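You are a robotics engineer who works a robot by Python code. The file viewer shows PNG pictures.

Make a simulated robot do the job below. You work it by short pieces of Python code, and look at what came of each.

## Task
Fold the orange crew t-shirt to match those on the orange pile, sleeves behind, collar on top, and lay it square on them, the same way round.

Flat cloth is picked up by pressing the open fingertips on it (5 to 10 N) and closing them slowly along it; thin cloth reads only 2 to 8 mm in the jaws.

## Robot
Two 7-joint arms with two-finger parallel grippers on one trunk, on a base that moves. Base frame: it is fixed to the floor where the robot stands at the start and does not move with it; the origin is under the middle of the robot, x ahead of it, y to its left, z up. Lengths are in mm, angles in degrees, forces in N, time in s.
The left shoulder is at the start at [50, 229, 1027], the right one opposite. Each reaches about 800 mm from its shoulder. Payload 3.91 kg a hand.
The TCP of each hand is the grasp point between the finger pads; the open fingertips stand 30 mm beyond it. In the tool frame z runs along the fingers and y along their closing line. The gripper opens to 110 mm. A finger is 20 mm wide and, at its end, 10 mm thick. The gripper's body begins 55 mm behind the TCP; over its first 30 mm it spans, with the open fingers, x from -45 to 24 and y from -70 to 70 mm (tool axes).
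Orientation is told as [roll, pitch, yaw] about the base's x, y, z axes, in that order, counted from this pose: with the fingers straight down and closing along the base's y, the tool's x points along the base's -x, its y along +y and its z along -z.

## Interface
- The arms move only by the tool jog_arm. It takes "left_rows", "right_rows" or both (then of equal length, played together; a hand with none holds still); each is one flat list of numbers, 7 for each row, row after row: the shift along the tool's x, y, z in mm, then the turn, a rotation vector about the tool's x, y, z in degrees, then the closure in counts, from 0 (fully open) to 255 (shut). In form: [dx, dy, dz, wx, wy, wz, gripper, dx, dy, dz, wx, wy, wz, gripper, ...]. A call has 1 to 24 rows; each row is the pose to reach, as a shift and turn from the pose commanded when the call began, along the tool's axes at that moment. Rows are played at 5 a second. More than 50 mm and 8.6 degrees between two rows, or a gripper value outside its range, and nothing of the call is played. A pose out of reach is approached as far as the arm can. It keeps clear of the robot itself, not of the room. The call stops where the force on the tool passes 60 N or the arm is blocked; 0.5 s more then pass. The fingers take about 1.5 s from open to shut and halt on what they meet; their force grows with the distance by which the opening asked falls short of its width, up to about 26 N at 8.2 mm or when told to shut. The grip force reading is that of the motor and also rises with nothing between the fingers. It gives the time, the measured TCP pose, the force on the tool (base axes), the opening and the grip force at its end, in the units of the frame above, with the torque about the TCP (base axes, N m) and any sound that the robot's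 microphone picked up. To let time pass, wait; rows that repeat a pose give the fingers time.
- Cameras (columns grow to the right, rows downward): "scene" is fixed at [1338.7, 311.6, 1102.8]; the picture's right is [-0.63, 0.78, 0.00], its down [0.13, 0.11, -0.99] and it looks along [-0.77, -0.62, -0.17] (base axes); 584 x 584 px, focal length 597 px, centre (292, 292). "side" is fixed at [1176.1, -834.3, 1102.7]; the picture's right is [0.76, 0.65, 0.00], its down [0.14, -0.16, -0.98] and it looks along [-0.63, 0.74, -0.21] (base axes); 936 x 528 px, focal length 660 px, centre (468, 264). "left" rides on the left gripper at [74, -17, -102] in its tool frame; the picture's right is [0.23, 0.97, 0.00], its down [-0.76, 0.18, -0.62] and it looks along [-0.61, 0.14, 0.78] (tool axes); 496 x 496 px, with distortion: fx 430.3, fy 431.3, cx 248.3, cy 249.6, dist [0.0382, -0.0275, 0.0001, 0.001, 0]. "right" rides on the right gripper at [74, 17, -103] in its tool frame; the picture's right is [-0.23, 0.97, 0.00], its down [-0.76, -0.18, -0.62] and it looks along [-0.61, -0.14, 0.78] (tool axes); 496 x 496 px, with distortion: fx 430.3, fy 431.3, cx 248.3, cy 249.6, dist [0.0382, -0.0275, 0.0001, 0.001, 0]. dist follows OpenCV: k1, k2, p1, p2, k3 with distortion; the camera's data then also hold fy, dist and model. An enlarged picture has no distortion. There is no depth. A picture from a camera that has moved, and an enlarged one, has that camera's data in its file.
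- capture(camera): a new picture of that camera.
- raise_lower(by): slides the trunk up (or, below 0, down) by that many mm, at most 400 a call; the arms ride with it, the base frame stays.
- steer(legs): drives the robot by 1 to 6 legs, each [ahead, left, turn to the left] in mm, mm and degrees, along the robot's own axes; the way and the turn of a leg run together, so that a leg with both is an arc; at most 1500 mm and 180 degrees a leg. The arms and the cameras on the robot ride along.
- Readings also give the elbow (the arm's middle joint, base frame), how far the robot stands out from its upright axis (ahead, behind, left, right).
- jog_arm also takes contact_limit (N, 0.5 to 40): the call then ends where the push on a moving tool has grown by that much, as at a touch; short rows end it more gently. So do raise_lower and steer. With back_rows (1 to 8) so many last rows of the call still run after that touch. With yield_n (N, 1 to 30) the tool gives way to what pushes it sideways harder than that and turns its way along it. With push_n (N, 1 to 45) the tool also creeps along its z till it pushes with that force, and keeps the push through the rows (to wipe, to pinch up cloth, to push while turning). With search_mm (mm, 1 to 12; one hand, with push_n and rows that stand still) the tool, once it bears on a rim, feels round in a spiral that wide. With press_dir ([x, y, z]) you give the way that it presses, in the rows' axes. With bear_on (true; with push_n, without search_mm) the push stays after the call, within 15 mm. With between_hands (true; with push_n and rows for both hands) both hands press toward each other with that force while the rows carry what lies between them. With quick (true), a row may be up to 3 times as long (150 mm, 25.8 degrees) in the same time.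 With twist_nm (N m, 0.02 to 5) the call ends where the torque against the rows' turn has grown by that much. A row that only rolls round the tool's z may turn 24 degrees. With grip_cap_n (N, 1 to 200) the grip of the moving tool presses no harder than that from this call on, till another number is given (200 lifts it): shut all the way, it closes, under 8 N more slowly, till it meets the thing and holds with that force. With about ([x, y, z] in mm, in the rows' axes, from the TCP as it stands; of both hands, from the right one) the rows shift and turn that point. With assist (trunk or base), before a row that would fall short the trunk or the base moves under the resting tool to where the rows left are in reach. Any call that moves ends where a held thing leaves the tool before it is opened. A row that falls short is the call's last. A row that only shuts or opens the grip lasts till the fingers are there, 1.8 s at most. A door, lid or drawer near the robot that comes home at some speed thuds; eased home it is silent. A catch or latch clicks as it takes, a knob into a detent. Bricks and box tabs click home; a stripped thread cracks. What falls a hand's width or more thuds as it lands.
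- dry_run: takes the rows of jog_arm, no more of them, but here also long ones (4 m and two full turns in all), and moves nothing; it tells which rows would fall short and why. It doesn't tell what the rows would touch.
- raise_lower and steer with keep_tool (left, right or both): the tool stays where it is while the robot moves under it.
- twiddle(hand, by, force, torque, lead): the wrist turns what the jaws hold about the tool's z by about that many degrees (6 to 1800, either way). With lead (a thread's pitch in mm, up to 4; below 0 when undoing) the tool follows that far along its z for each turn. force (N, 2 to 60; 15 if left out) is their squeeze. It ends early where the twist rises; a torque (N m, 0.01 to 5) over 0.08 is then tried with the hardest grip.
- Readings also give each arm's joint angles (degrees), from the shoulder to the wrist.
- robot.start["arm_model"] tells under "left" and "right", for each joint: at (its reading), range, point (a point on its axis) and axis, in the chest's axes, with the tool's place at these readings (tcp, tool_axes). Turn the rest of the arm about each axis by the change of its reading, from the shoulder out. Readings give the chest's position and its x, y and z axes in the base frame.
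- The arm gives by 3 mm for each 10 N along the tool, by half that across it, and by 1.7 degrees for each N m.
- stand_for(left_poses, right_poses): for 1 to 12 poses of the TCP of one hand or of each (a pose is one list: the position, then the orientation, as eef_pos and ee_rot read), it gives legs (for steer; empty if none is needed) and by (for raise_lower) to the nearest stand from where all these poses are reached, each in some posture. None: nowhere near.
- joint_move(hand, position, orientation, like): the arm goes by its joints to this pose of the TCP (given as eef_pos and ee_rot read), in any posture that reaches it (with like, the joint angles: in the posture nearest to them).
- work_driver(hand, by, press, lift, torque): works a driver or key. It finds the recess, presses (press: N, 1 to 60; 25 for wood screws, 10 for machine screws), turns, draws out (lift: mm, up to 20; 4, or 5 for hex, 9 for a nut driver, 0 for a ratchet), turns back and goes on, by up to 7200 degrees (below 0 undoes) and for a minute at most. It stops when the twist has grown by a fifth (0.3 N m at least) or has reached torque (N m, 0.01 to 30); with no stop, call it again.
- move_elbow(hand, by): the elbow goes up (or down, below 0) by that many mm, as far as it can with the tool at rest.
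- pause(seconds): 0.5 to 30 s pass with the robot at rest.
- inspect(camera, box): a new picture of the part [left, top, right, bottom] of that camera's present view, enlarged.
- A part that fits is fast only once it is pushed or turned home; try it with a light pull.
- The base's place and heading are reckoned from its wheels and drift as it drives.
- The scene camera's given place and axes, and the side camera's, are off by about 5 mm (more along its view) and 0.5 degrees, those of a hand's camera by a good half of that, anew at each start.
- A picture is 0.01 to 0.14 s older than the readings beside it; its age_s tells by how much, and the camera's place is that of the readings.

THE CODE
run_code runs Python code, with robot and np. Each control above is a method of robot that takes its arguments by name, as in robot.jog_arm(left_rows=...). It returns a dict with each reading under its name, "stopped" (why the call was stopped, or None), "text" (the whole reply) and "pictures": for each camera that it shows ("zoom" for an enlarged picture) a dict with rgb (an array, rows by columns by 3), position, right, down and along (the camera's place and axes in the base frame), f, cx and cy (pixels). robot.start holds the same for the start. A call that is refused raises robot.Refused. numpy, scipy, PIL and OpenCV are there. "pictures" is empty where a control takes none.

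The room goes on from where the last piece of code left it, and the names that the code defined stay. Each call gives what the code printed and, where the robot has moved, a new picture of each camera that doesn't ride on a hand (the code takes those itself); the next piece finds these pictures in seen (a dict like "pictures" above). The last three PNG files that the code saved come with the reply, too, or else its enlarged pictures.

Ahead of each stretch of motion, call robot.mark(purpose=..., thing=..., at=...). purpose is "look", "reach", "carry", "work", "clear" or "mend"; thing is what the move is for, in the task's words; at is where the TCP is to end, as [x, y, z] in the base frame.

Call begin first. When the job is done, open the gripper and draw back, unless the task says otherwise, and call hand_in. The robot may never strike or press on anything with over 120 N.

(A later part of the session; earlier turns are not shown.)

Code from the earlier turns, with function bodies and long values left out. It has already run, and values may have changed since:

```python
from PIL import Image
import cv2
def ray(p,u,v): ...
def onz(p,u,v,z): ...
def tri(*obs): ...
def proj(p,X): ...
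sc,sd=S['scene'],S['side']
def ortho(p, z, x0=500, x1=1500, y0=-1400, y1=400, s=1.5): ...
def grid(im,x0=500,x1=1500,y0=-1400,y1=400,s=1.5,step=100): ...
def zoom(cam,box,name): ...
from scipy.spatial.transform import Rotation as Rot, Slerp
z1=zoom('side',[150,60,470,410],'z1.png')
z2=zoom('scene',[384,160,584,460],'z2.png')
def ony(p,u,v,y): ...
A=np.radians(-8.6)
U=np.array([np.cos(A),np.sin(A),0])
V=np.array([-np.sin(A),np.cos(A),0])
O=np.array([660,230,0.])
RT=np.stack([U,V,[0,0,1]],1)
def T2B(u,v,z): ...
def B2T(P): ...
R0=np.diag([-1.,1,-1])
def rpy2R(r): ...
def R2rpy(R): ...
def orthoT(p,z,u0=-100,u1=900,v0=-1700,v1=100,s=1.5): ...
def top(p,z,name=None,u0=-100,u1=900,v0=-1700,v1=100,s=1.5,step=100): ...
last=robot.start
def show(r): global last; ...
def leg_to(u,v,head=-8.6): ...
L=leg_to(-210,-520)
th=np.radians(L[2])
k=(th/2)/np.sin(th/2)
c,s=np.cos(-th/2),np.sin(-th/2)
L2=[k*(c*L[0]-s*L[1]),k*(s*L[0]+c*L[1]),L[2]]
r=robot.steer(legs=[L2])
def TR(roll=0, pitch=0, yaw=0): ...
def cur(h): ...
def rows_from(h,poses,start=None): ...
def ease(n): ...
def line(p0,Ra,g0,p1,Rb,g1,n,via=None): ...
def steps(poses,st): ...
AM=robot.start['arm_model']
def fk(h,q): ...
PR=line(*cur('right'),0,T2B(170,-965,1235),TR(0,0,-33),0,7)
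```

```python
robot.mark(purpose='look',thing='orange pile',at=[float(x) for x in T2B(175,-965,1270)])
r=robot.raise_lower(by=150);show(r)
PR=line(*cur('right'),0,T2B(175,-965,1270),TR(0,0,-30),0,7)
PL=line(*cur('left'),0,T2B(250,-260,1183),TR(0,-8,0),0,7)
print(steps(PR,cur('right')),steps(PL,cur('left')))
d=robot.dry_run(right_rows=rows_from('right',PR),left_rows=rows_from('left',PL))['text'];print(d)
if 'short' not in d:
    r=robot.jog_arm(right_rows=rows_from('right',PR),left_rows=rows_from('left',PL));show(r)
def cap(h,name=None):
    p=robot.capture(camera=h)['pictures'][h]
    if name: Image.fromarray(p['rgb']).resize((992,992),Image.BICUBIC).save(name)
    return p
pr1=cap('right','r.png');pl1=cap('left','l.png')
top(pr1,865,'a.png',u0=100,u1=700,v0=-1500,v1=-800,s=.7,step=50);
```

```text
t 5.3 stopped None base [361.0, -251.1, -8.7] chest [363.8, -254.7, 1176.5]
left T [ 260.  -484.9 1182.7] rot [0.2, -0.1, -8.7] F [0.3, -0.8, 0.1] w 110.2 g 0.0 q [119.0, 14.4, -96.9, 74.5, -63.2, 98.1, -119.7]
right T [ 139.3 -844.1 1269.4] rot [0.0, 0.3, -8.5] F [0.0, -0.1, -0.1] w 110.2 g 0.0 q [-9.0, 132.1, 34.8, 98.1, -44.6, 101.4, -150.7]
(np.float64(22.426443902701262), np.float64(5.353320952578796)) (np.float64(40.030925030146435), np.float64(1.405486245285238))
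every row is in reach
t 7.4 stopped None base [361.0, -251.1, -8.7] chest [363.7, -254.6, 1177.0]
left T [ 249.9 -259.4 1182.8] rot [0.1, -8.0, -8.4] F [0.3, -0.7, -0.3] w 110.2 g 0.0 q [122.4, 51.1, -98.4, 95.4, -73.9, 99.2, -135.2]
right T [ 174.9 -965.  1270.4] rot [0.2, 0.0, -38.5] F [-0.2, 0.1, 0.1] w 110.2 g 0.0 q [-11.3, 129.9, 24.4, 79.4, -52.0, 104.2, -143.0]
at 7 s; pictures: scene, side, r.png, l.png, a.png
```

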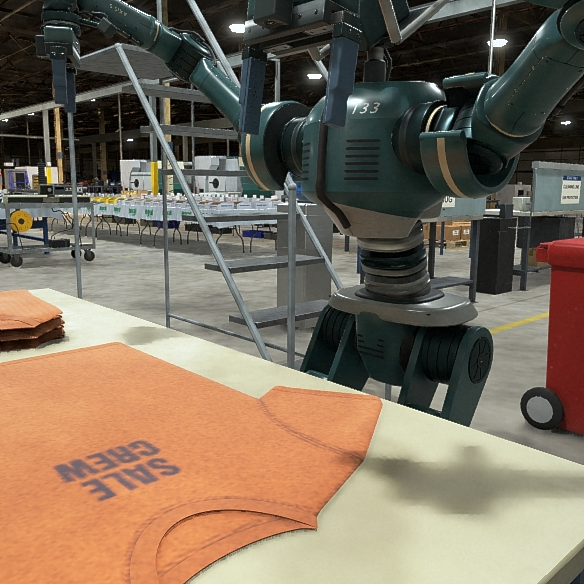

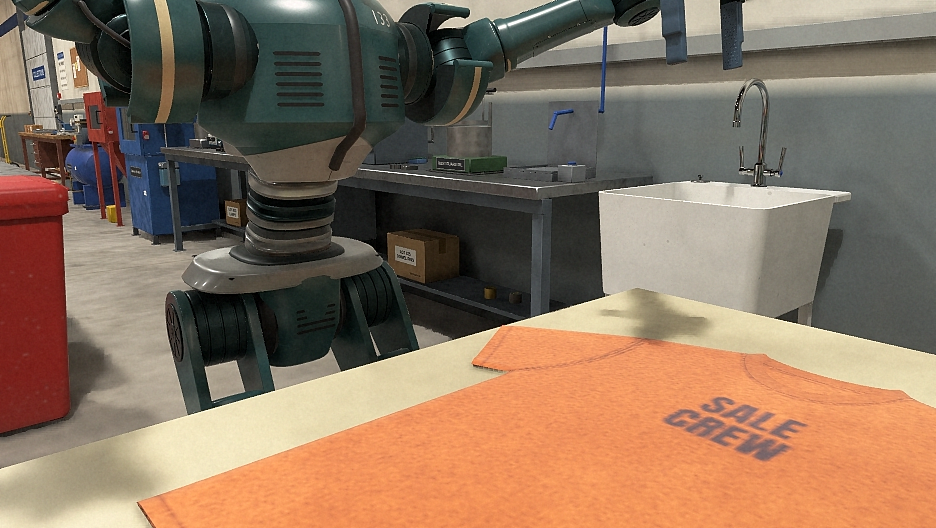

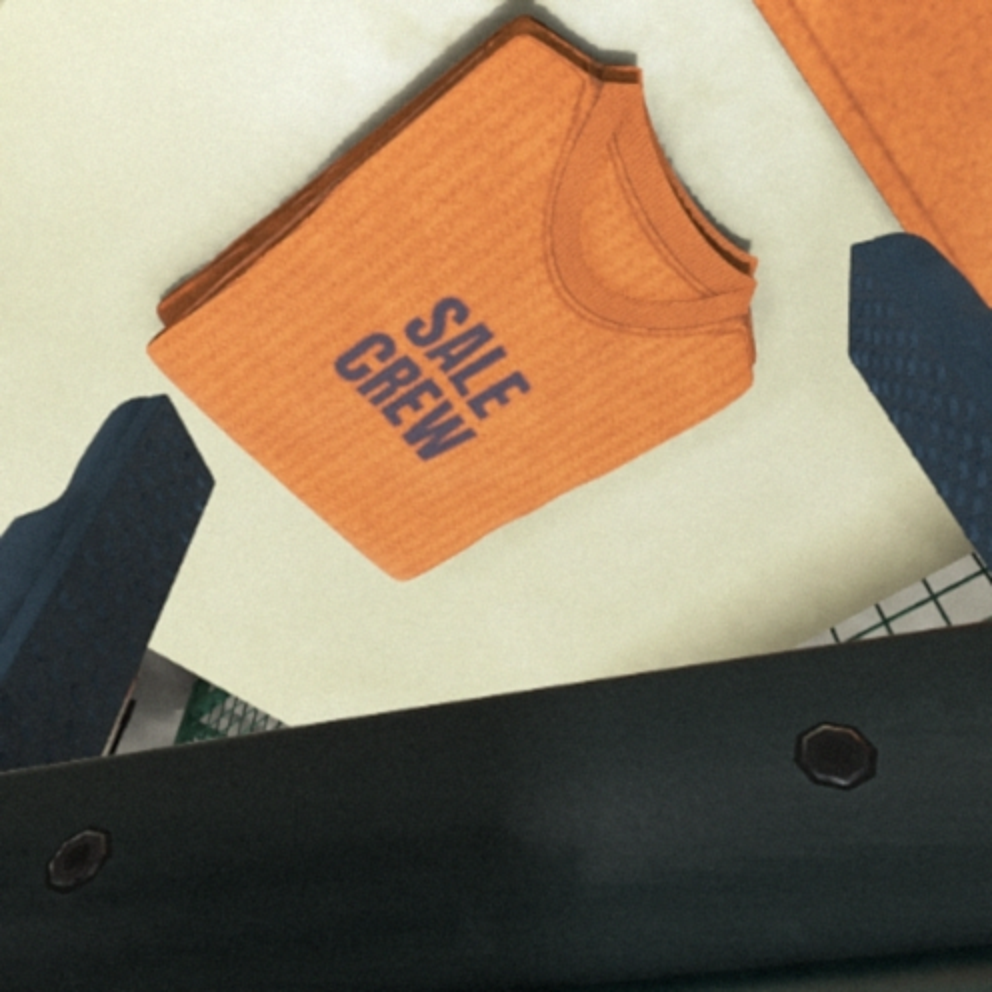

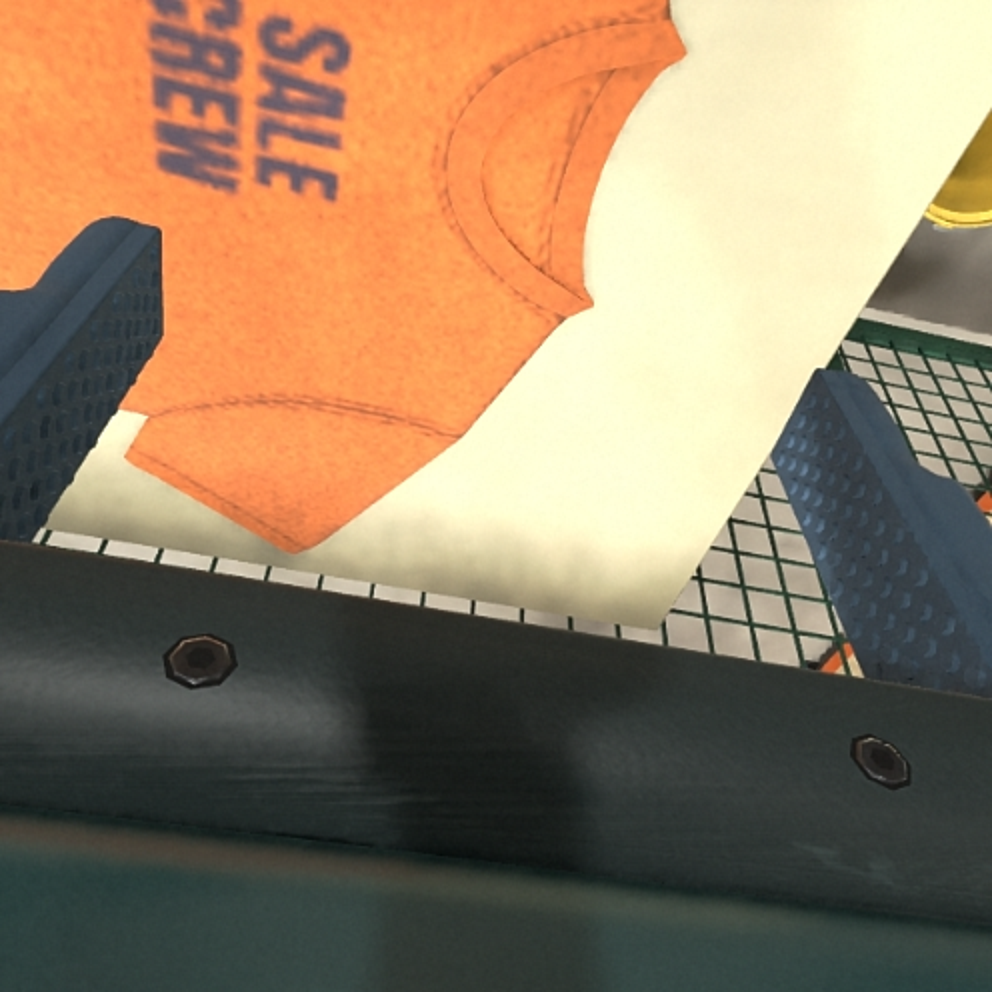

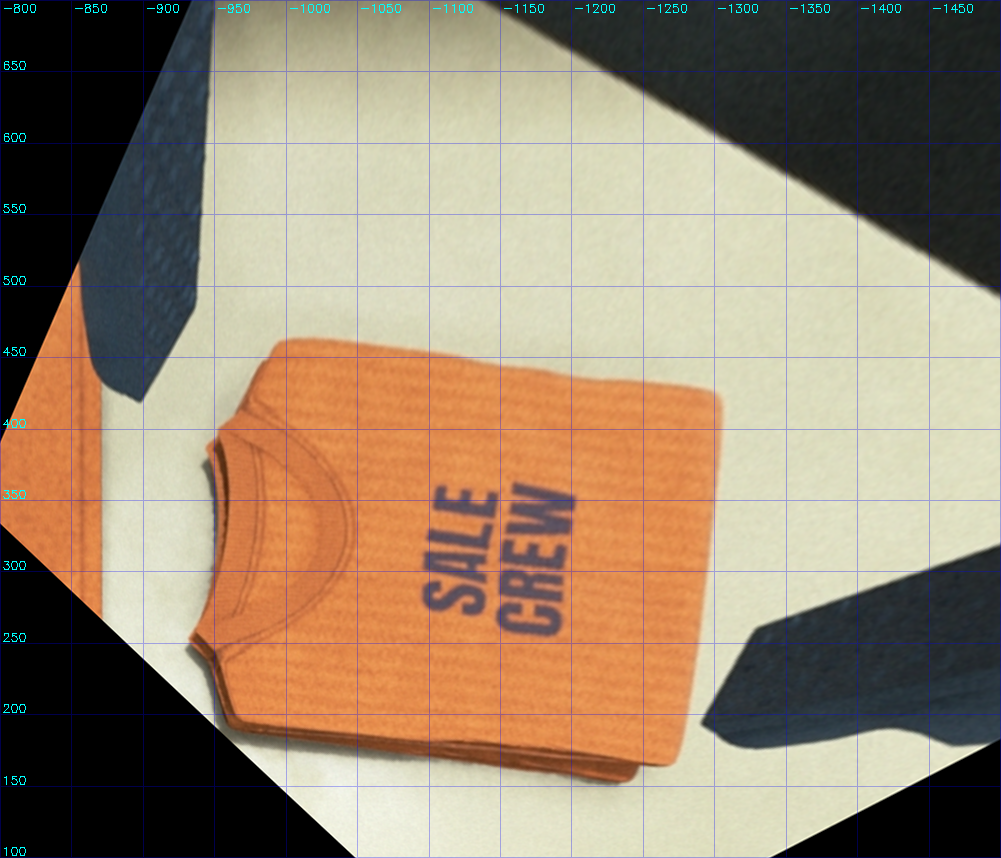

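```python
zs=zoom('scene',[0,275,98,373],'z1.png');zr=zoom('right',[220,0,400,180],'z2.png');zr2=zoom('right',[50,80,230,260],'z3.png')
```

```text
at 7 s; pictures: z1.png, z2.png, z3.png
```

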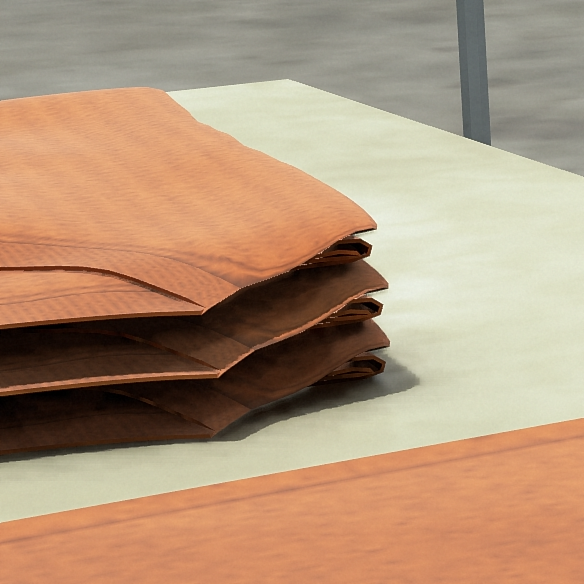

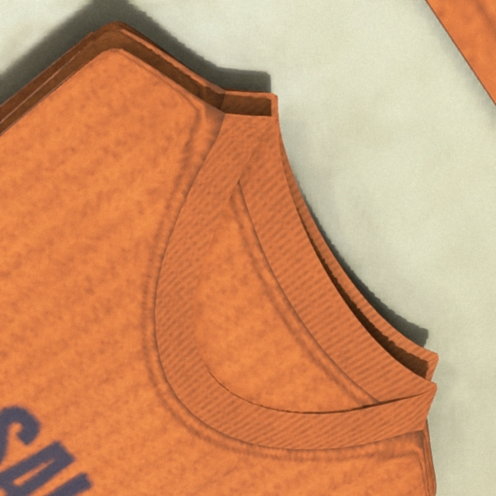

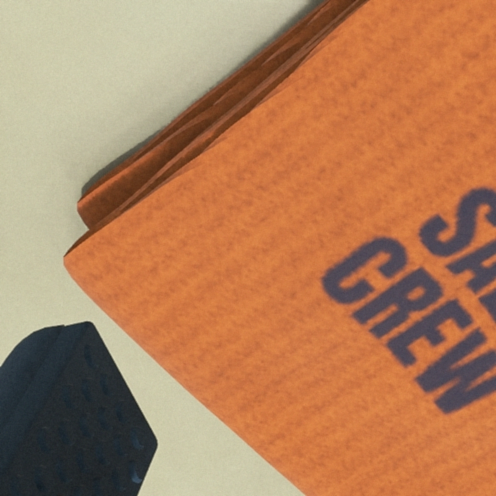

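```python
def triT(*o):
    X,e=tri(*o);return B2T(X),e
print('collar tip near',triT((zs,203,310),(zr,271,116)))
print('2nd collar tip',triT((zs,220,372),(zr,276,95)))
print('shoulder corner',triT((zs,377,226),(zr,117,48)))
print('fold corner',triT((zs,160,89),(zr2,64,260)))
print('collar tips flat',triT((pl1,343,26),(sc,317,516)),triT((pl1,343,26),(sd,765,354)),triT((pl1,296,152),(sd,901,391)))
for n,uv in dict(c1=(343,26),c2=(296,152),sh=(230,219),tip=(149,276),low=(62,228),arm=(74,208),corner=(330,314)).items(): print(n,B2T(onz(pl1,*uv,811)))
print('hem',B2T(onz(pr1,377,0,811)),B2T(onz(pr1,452,116,811)),B2T(onz(pr1,495,152,811)))
print('far edge',B2T(onz(pr1,400,322,808)),B2T(onz(pl1,25,265,808)))
a=top(pl1,811,None,u0=-50,u1=850,v0=-1000,v1=50,s=1,step=50);b=top(sd,811,None,u0=-50,u1=850,v0=-1000,v1=50,s=1,step=50)
Image.fromarray(a).save('a.png');Image.fromarray(b).save('b.png')
top(pr1,858,'c.png',u0=100,u1=600,v0=-1400,v1=-850,s=.6,step=50);
```

```text
collar tip near (array([ 273.1, -942.4,  849.3]), [11.0, 11.0])
2nd collar tip (array([ 272.3, -936.4,  830.5]), [10.1, 10.1])
shoulder corner (array([ 207.8, -969.7,  864. ]), [9.5, 9.5])
fold corner (array([  174.5, -1273.7,   867.5]), [9.7, 9.7])
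collar tips flat (array([ 303.7, -167. ,  813.1]), [5.2, 5.2]) (array([ 308.1, -157.7,  804.1]), [6.0, 6.0]) (array([ 463.2, -157.7,  802.2]), [5.8, 5.8])
c1 [ 300.6 -162.8  811. ]
c2 [ 451.4 -162.9  811. ]
sh [ 583.3 -220.6  811. ]
tip [ 745. -327.  811.]
low [ 666.  -461.3  811. ]
arm [ 619.9 -441.3  811. ]
corner [766.    2.6 811. ]
hem [ 283.4 -865.6  811. ] [ 467.  -866.5  811. ] [ 556.3 -847.2  811. ]
far edge [  778.4 -1128.3   808. ] [ 774.3 -529.2  808. ]
at 7 s; pictures: a.png, b.png, c.png
```

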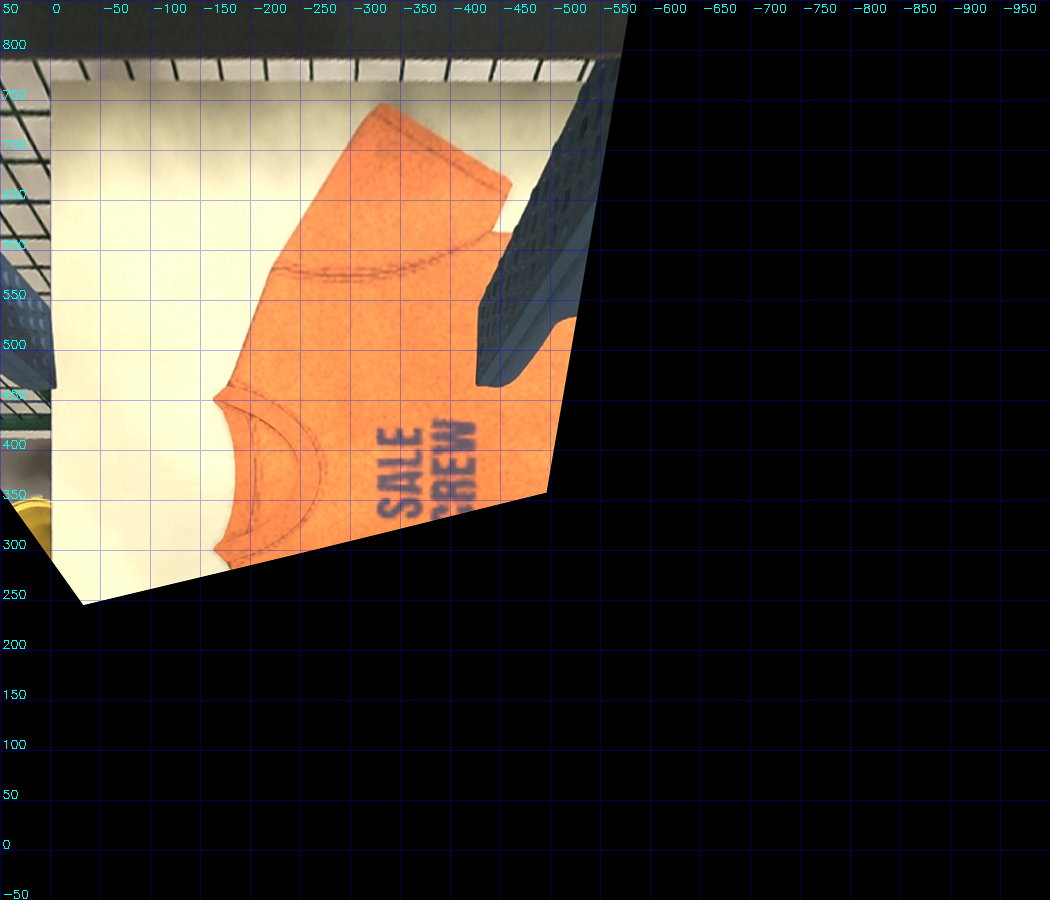

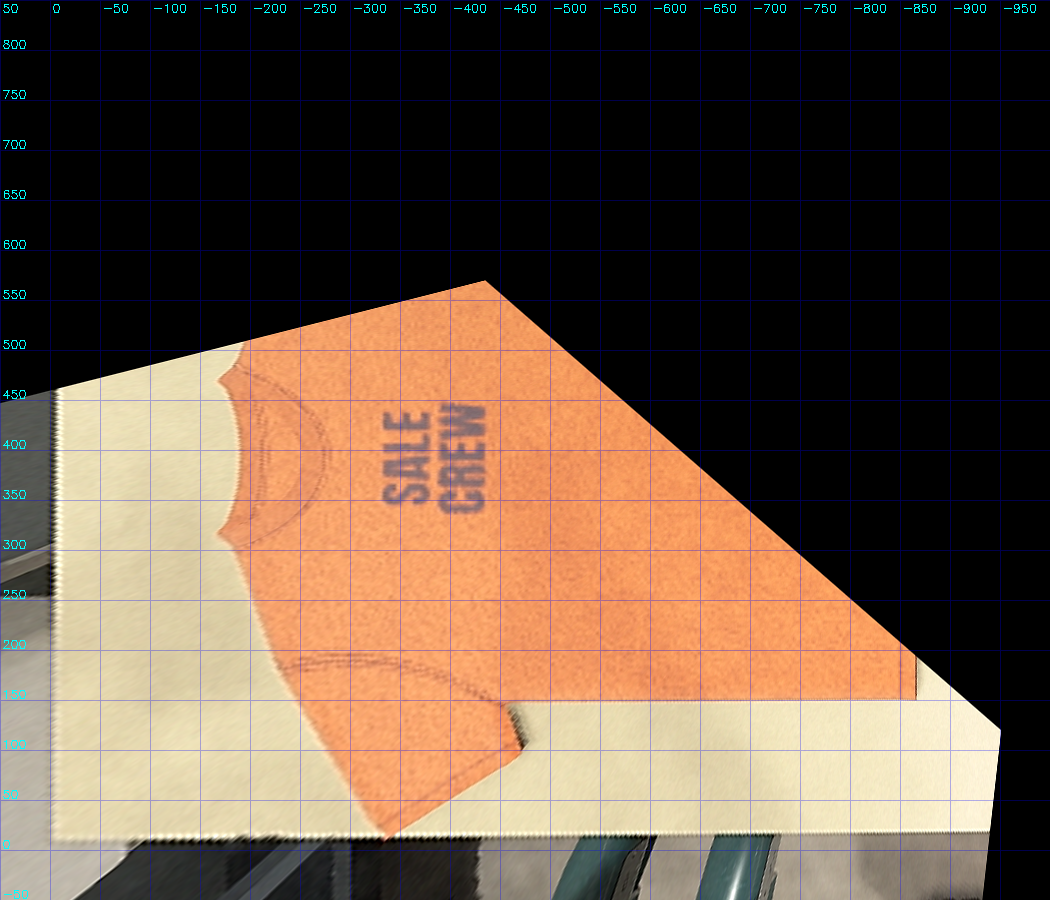

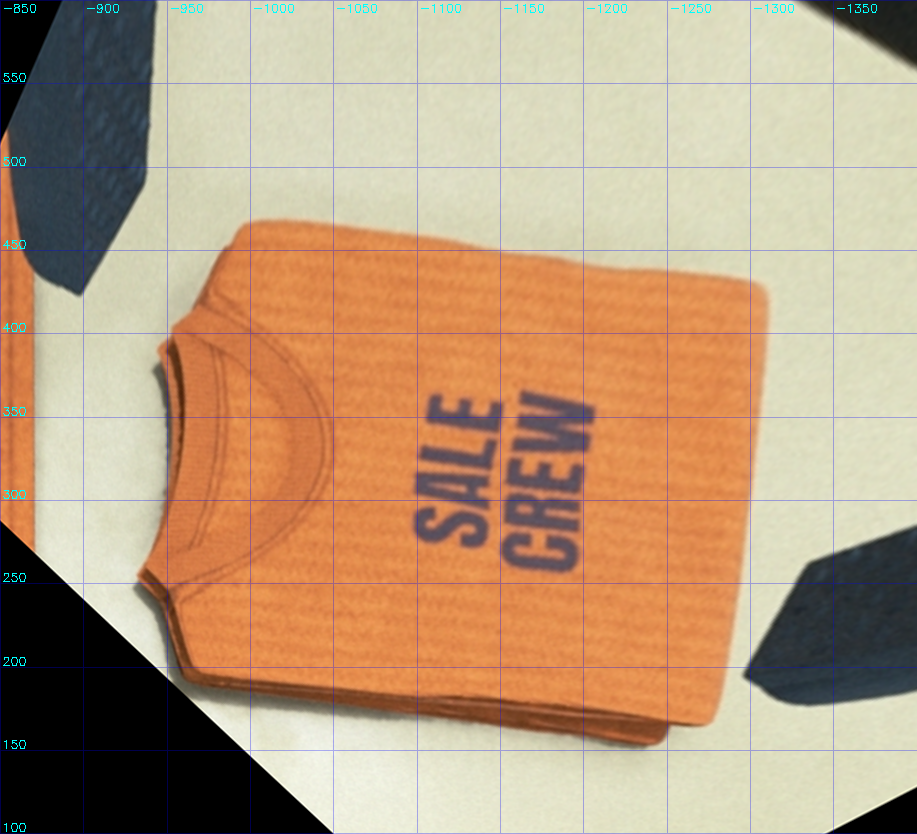

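```python
def ORI(yaw,pitch=0,roll=0):
    return RT@Rot.from_euler('x',roll,degrees=True).as_matrix()@Rot.from_euler('y',pitch,degrees=True).as_matrix()@Rot.from_euler('z',yaw,degrees=True).as_matrix()@R0
def TP(u,v,z,yaw,pitch=0,g=0,roll=0):   # pose from fingertip place
    R=ORI(yaw,pitch,roll);return (T2B(u,v,z)-30*R[:,2],R,g)
def tip(h):
    p,R=cur(h);return B2T(p+30*R[:,2])
def dry(PL=None,PR=None):
    k={}
    if PL:k['left_rows']=rows_from('left',PL)
    if PR:k['right_rows']=rows_from('right',PR)
    return robot.dry_run(**k)['text']
def go(PL=None,PR=None,**k):
    if PL:k['left_rows']=rows_from('left',PL)
    if PR:k['right_rows']=rows_from('right',PR)
    r=robot.jog_arm(**k);show(r);return r
seq=[(236,870,0),(236,808,0),(245,950,0),(270,1100,0),(330,1060,0),(210,930,-10),(100,820,-25),(70,900,-25)]
PL=[TP(u,-225,z,90,p) for u,z,p in seq];PR=[TP(u,-841,z,-90,p) for u,z,p in seq]
print(dry(PL,PR))
seq2=[(375,870,0),(375,808,0),(260,950,0),(140,1060,0),(260,930,10),(375,820,15)]
print(dry(PL+[TP(u,-225,z,90,p) for u,z,p in seq2],PR+[TP(u,-841,z,-90,p) for u,z,p in seq2]))
z1=zoom('side',[150,200,450,430],'z1.png');z2=zoom('scene',[280,260,520,450],'z2.png')
```

```text
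left hand would fall short: row 8 (row 8: joint 4 at its end (1 is at the shoulder); short by 62.0 mm and 0.0 degrees; the last pose is in reach with the trunk moved by 100.0 mm; with assist the robot looks for a place from which the rows are in reach)
right hand would fall short: row 8 (row 8: joint 4 at its end (1 is at the shoulder); short by 53.0 mm and 0.0 degrees; the last pose is in reach with the trunk moved by 100.0 mm; with assist the robot looks for a place from which the rows are in reach)
left hand would fall short: row 8, 14 (row 8: joint 4 at its end (1 is at the shoulder); short by 62.0 mm and 0.0 degrees; the last pose is in reach with the trunk moved by -100.0 mm; with assist the robot looks for a place from which the rows are in reach)
right hand would fall short: row 8, 14 (row 8: joint 4 at its end (1 is at the shoulder); short by 53.0 mm and 0.0 degrees; the last pose is in reach with the trunk moved by -100.0 mm; with assist the robot looks for a place from which the rows are in reach)
at 7 s; pictures: scene, side, z1.png, z2.png
```

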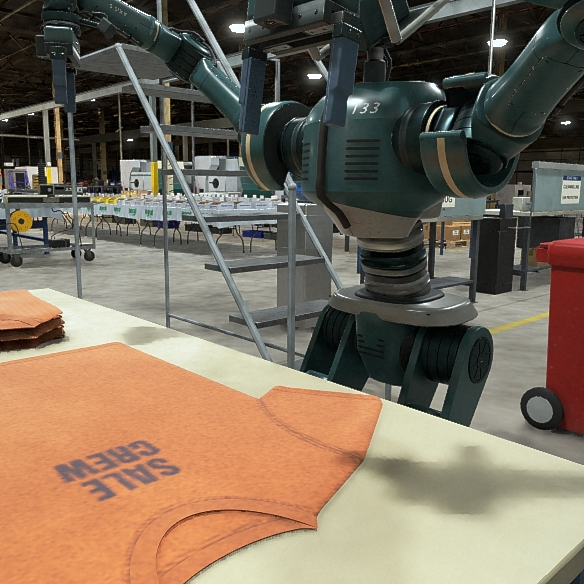

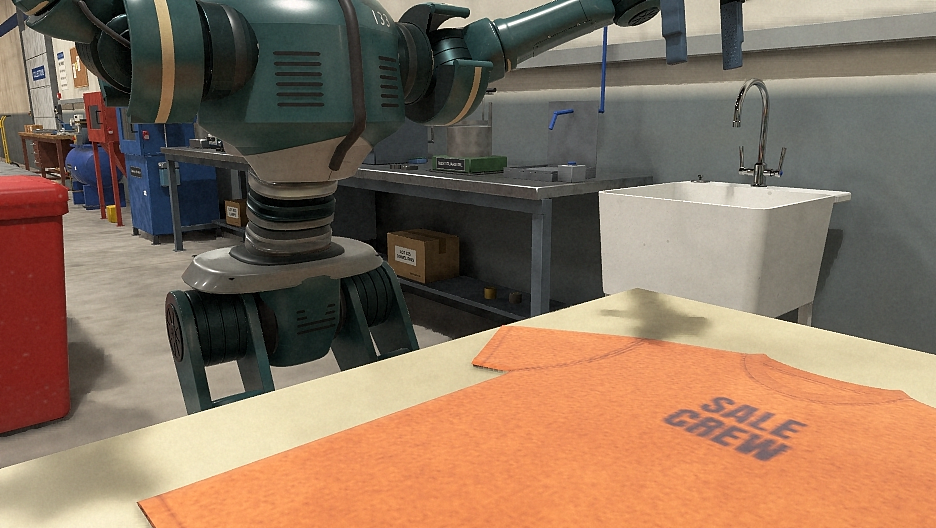

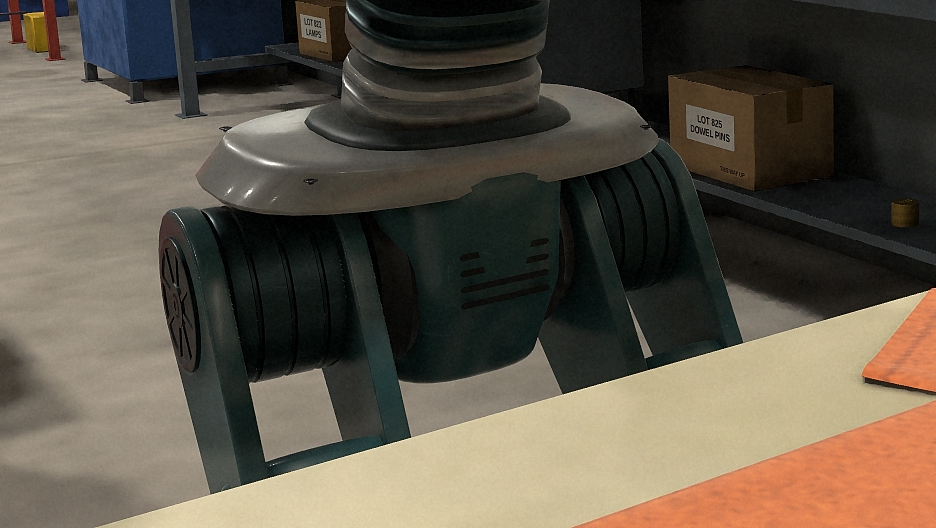

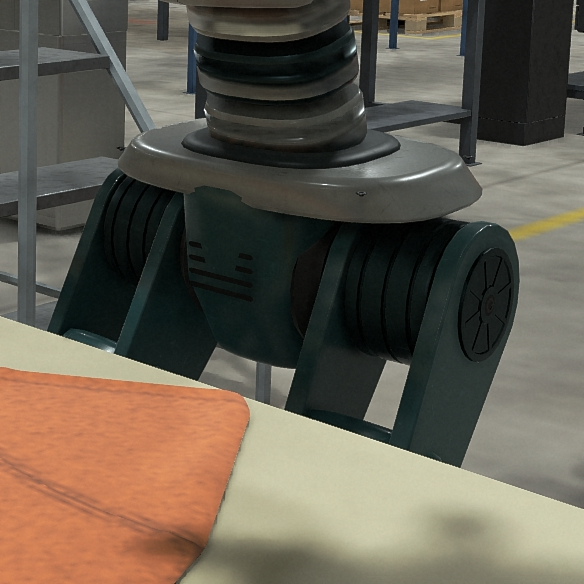

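```python
G=116
pl=TP(236,-227,865,90);pr=TP(236,-841,865,-90)
PL=line(*cur('left'),0,pl[0],pl[1],G,14);PR=line(*cur('right'),0,pr[0],pr[1],G,14)
print(steps(PL,cur('left')),steps(PR,cur('right')));d=dry(PL,PR);print(d)
if 'short' not in d:
    robot.mark(purpose='reach',thing='orange crew t-shirt, near fold line at shoulder and hem',at=[float(x) for x in TP(236,-227,810,90)[0]])
    go(PL,PR)
    pl2=cap('left','l.png');pr2=cap('right','r.png')
    a=top(pl2,810,None,u0=120,u1=360,v0=-300,v1=-60,s=.4,step=20);b=top(pr2,810,None,u0=120,u1=360,v0=-1000,v1=-760,s=.4,step=20)
    Image.fromarray(np.hstack([a,b])).save('a.png')
```

```text
(np.float64(25.783347231139437), np.float64(8.009394048708316)) (np.float64(35.572801097032425), np.float64(5.344195922944236))
every row is in reach
t 10.8 stopped None base [361.0, -251.1, -8.7] chest [363.8, -254.6, 1177.2]
left T [ 236.  -228.5  895.6] rot [0.0, 0.0, 81.3] F [0.2, -0.3, 0.0] w 60.2 g 0.0 q [98.0, 55.3, -117.5, 100.3, -89.1, 68.6, -46.3]
right T [ 235.9 -842.   894.6] rot [-0.2, 0.1, -98.7] F [0.0, 0.0, 0.2] w 58.8 g 0.0 q [-57.9, 139.6, 22.7, 99.0, -64.9, 45.3, -56.8]
at 11 s; pictures: scene, side, l.png, r.png, a.png
```

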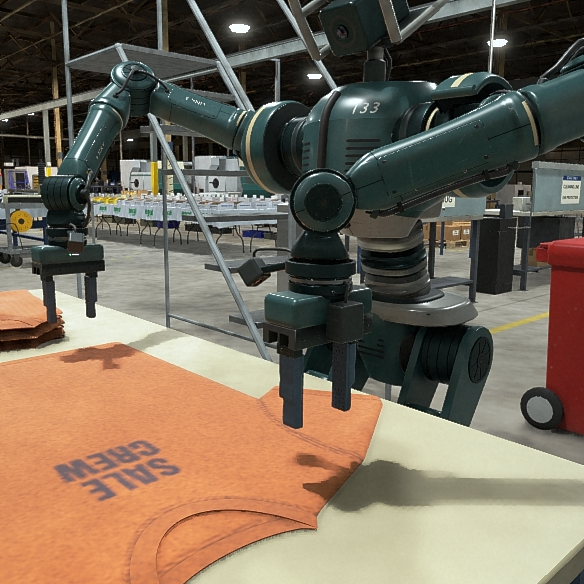

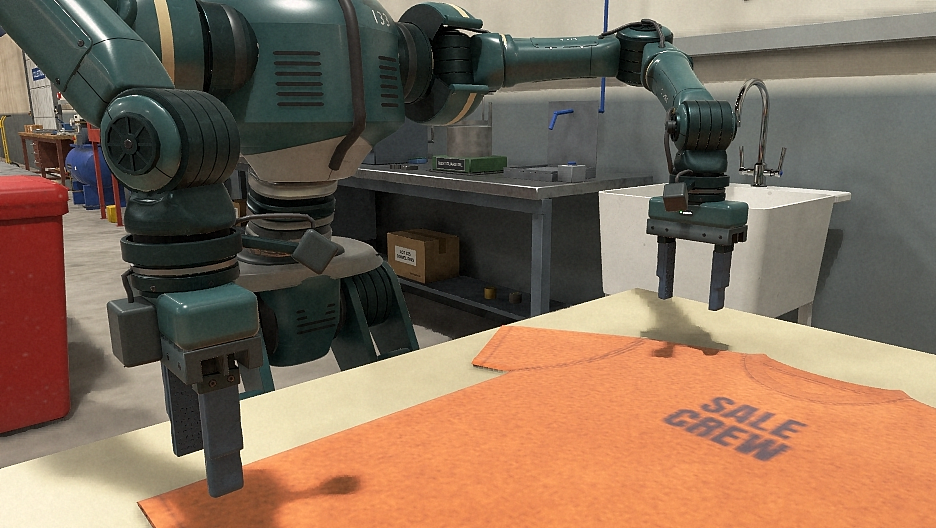

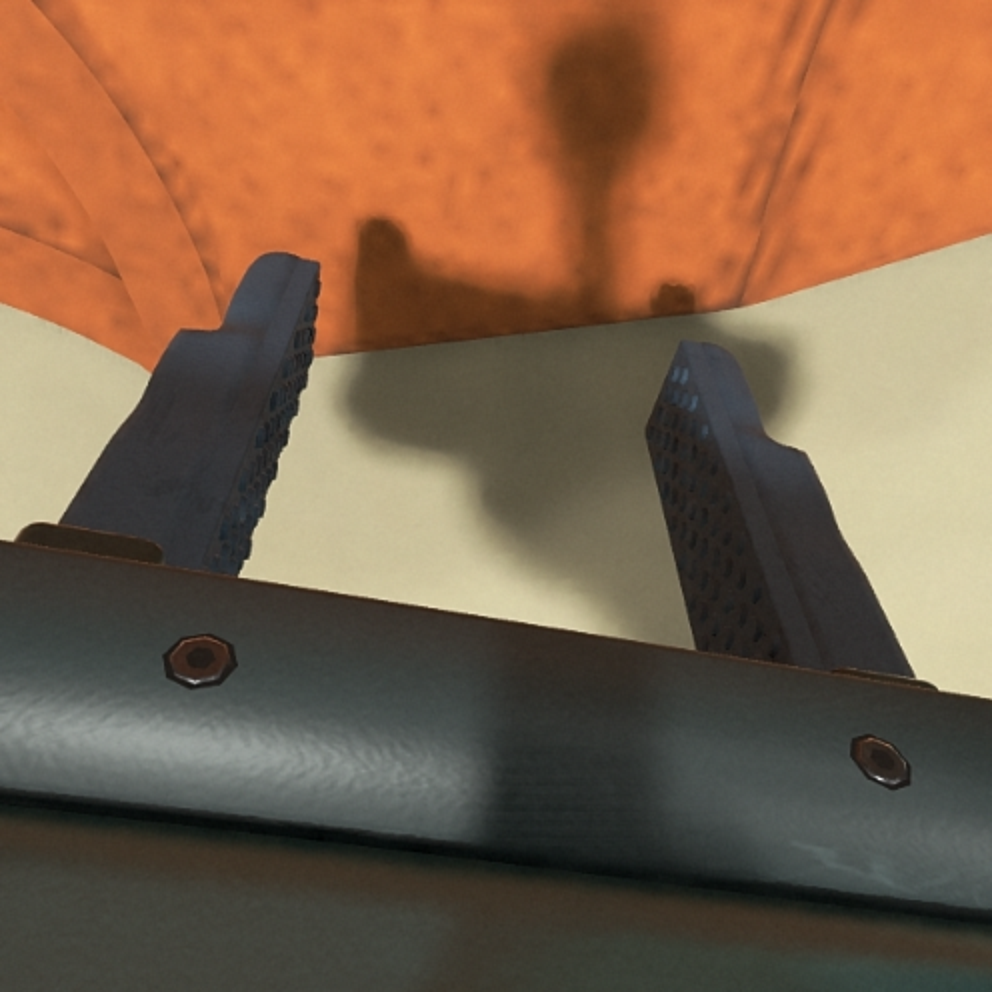

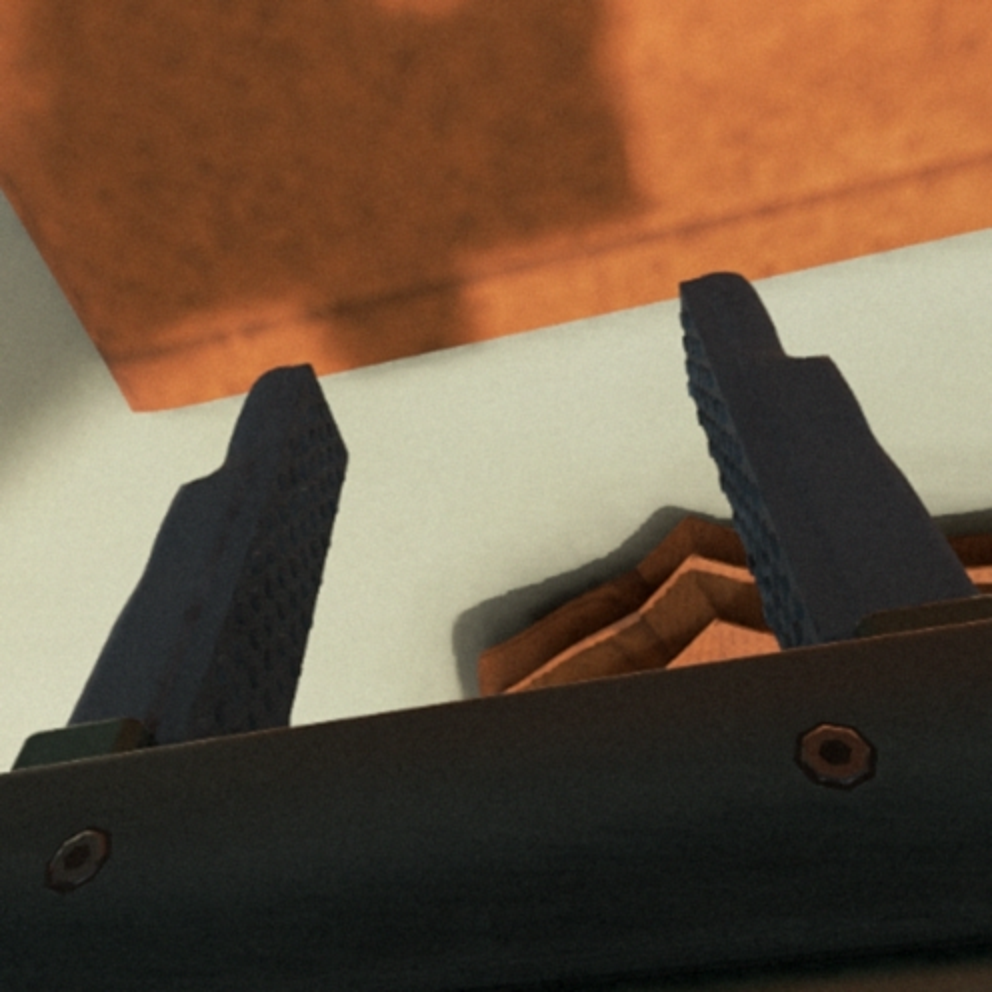

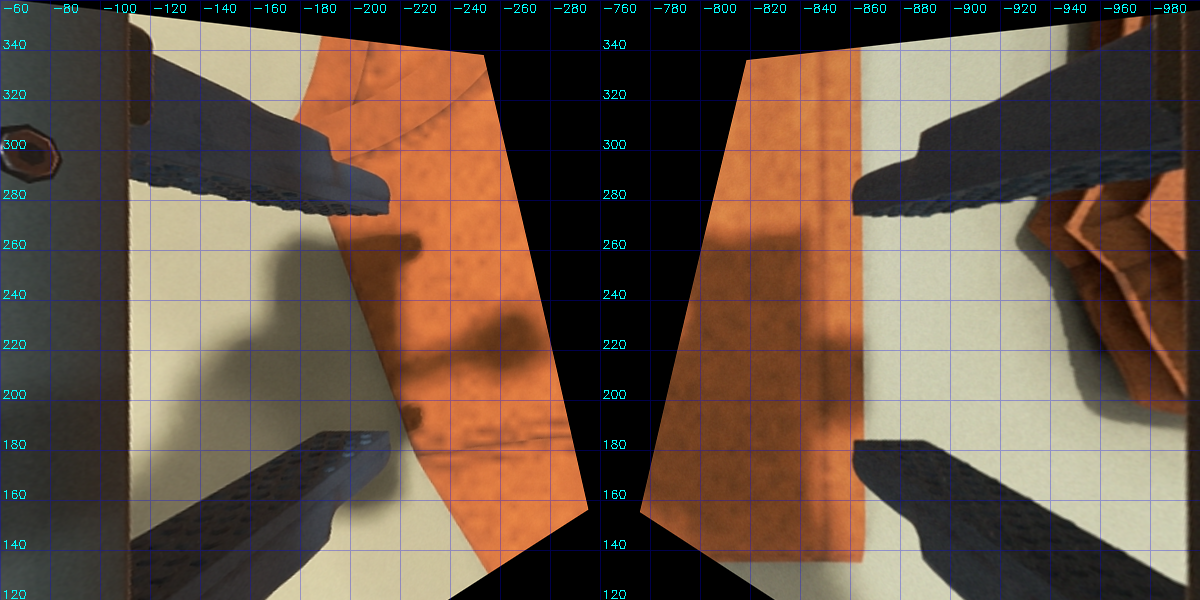

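```python
pl=TP(240,-232,819,90);pr=TP(240,-841,819,-90)
PL=line(*cur('left'),G,pl[0],pl[1],G,3);PR=line(*cur('right'),G,pr[0],pr[1],G,3)
go(PL,PR)
r=robot.jog_arm(left_rows=[0,0,0,0,0,0,G]*5,right_rows=[0,0,0,0,0,0,G]*5,push_n=7);show(r);print(r['text']);print(tip('left'),tip('right'))
```

```text
t 12.0 stopped None base [361.0, -251.1, -8.7] chest [363.8, -254.6, 1177.2]
left T [ 240.1 -231.8  848.5] rot [0.0, 0.0, 81.2] F [0.5, -0.5, -0.1] w 60.2 g 0.0 q [91.9, 52.3, -118.3, 96.1, -91.8, 63.2, -46.1]
right T [ 239.6 -841.1  848.6] rot [0.2, -0.3, -98.6] F [0.1, -0.2, 0.2] w 58.8 g 0.0 q [-65.6, 142.2, 22.8, 95.1, -66.6, 39.9, -55.6]
t 13.3 stopped None base [361.0, -251.1, -8.7] chest [364.0, -254.6, 1177.1]
left T [ 239.6 -232.3  833.9] rot [0.0, 0.0, 81.2] F [0.2, -0.2, -0.1] w 60.2 g 0.1 q [90.0, 51.5, -118.5, 94.9, -92.6, 61.6, -46.1]
right T [ 239.5 -841.9  835.9] rot [0.1, -0.3, -98.6] F [-0.1, 0.1, 0.1] w 58.8 g 0.1 q [-67.7, 142.8, 22.9, 93.9, -66.9, 38.6, -55.4]
time_s: 13.3
left_eef_pos: [862.2, -35.5, 833.9]
left_ee_rot: [0.0, 0.0, 81.2]
left_force: [0.2, -0.2, -0.1]
left_mean force: [0.33, -0.41, -0.22]
left_ft_torque: [0.02, 0.03, 0.0]
left_gripper_width: 60.2
left_grasp_force: 0.1
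left_joint angles: [90.0, 51.5, -118.5, 94.9, -92.6, 61.6, -46.1]
left_elbow: [687.0, 162.0, 1167.9]
right_eef_pos: [770.9, -638.2, 835.9]
right_ee_rot: [0.1, -0.3, -98.6]
right_force: [-0.1, 0.1, 0.1]
right_mean force: [0.11, -0.04, -0.07]
right_ft_torque: [-0.01, 0.0, 0.02]
right_gripper_width: 58.8
right_grasp_force: 0.1
right_joint angles: [-67.7, 142.8, 22.9, 93.9, -66.9, 38.6, -55.4]
right_elbow: [587.9, -704.0, 1256.1]
left joints allow a turn about the tool's z of: [120.0, -220.0]
right joints allow a turn about the tool's z of: [230.0, -110.0]
trunk travel left (down, up): [-397.0, 106.0]
robot x, y, heading: [361.0, -251.1, -8.7]
stands out: [520.0, 300.0, 530.0, 480.0]
chest position: [364.0, -254.6, 1177.1]
chest axes: [[0.9886, -0.1506, -0.0001], [0.1506, 0.9886, 0.0], [0.0001, 0.0, 1.0]]
[ 239.6 -232.3  803.9] [ 239.5 -842.   805.9]
at 13 s; pictures: scene, side
```

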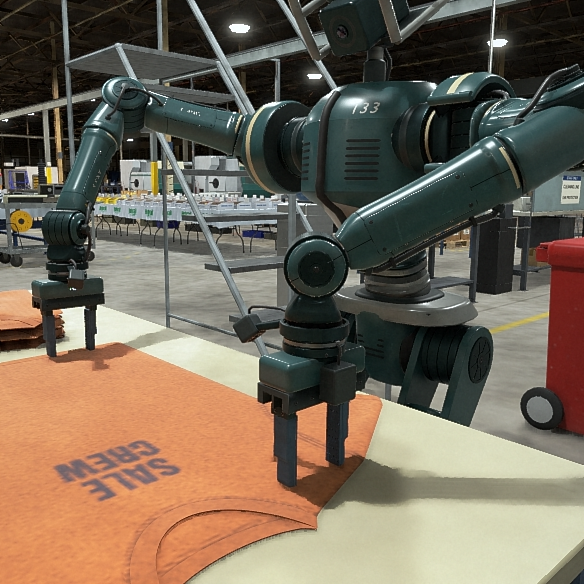

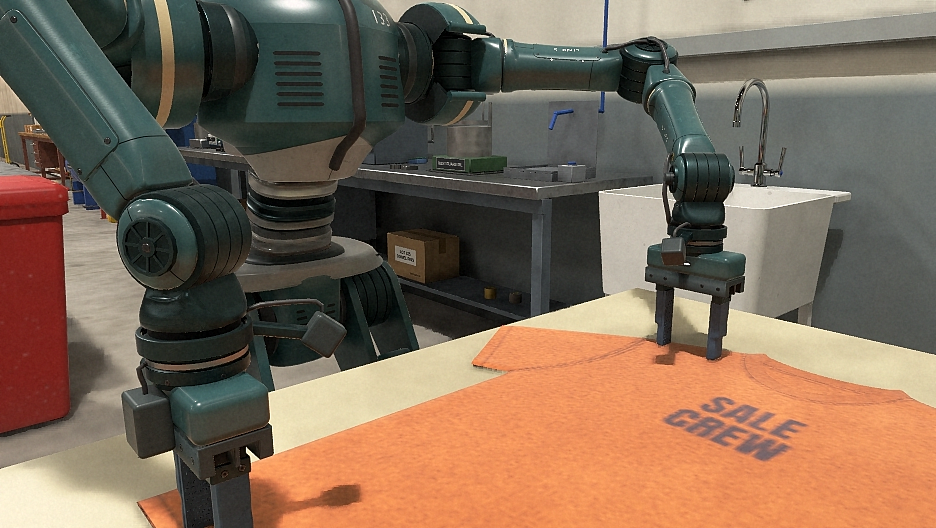

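```python
r=robot.jog_arm(left_rows=[0,0,0,0,0,0,G]*6,right_rows=[0,0,0,0,0,0,G]*6,push_n=7);show(r);print(tip('left'),tip('right'))
pl3=cap('left','l.png');pr3=cap('right','r.png')
```

```text
t 14.3 stopped None base [361.0, -251.1, -8.7] chest [363.3, -254.7, 1177.4]
left T [ 239.9 -232.3  830.3] rot [0.0, 0.0, 81.3] F [-1.7, 0.5, 9.6] w 60.2 g 0.1 q [89.4, 51.2, -118.5, 94.3, -92.8, 61.1, -46.1]
right T [ 239.2 -842.   832. ] rot [0.2, -0.2, -98.6] F [0.4, 0.2, 1.0] w 58.8 g 0.0 q [-67.7, 144.3, 21.1, 93.5, -64.9, 36.7, -56.4]
[ 239.9 -232.3  800.3] [ 239.3 -842.1  802. ]
at 14 s; pictures: scene, side, l.png, r.png
```

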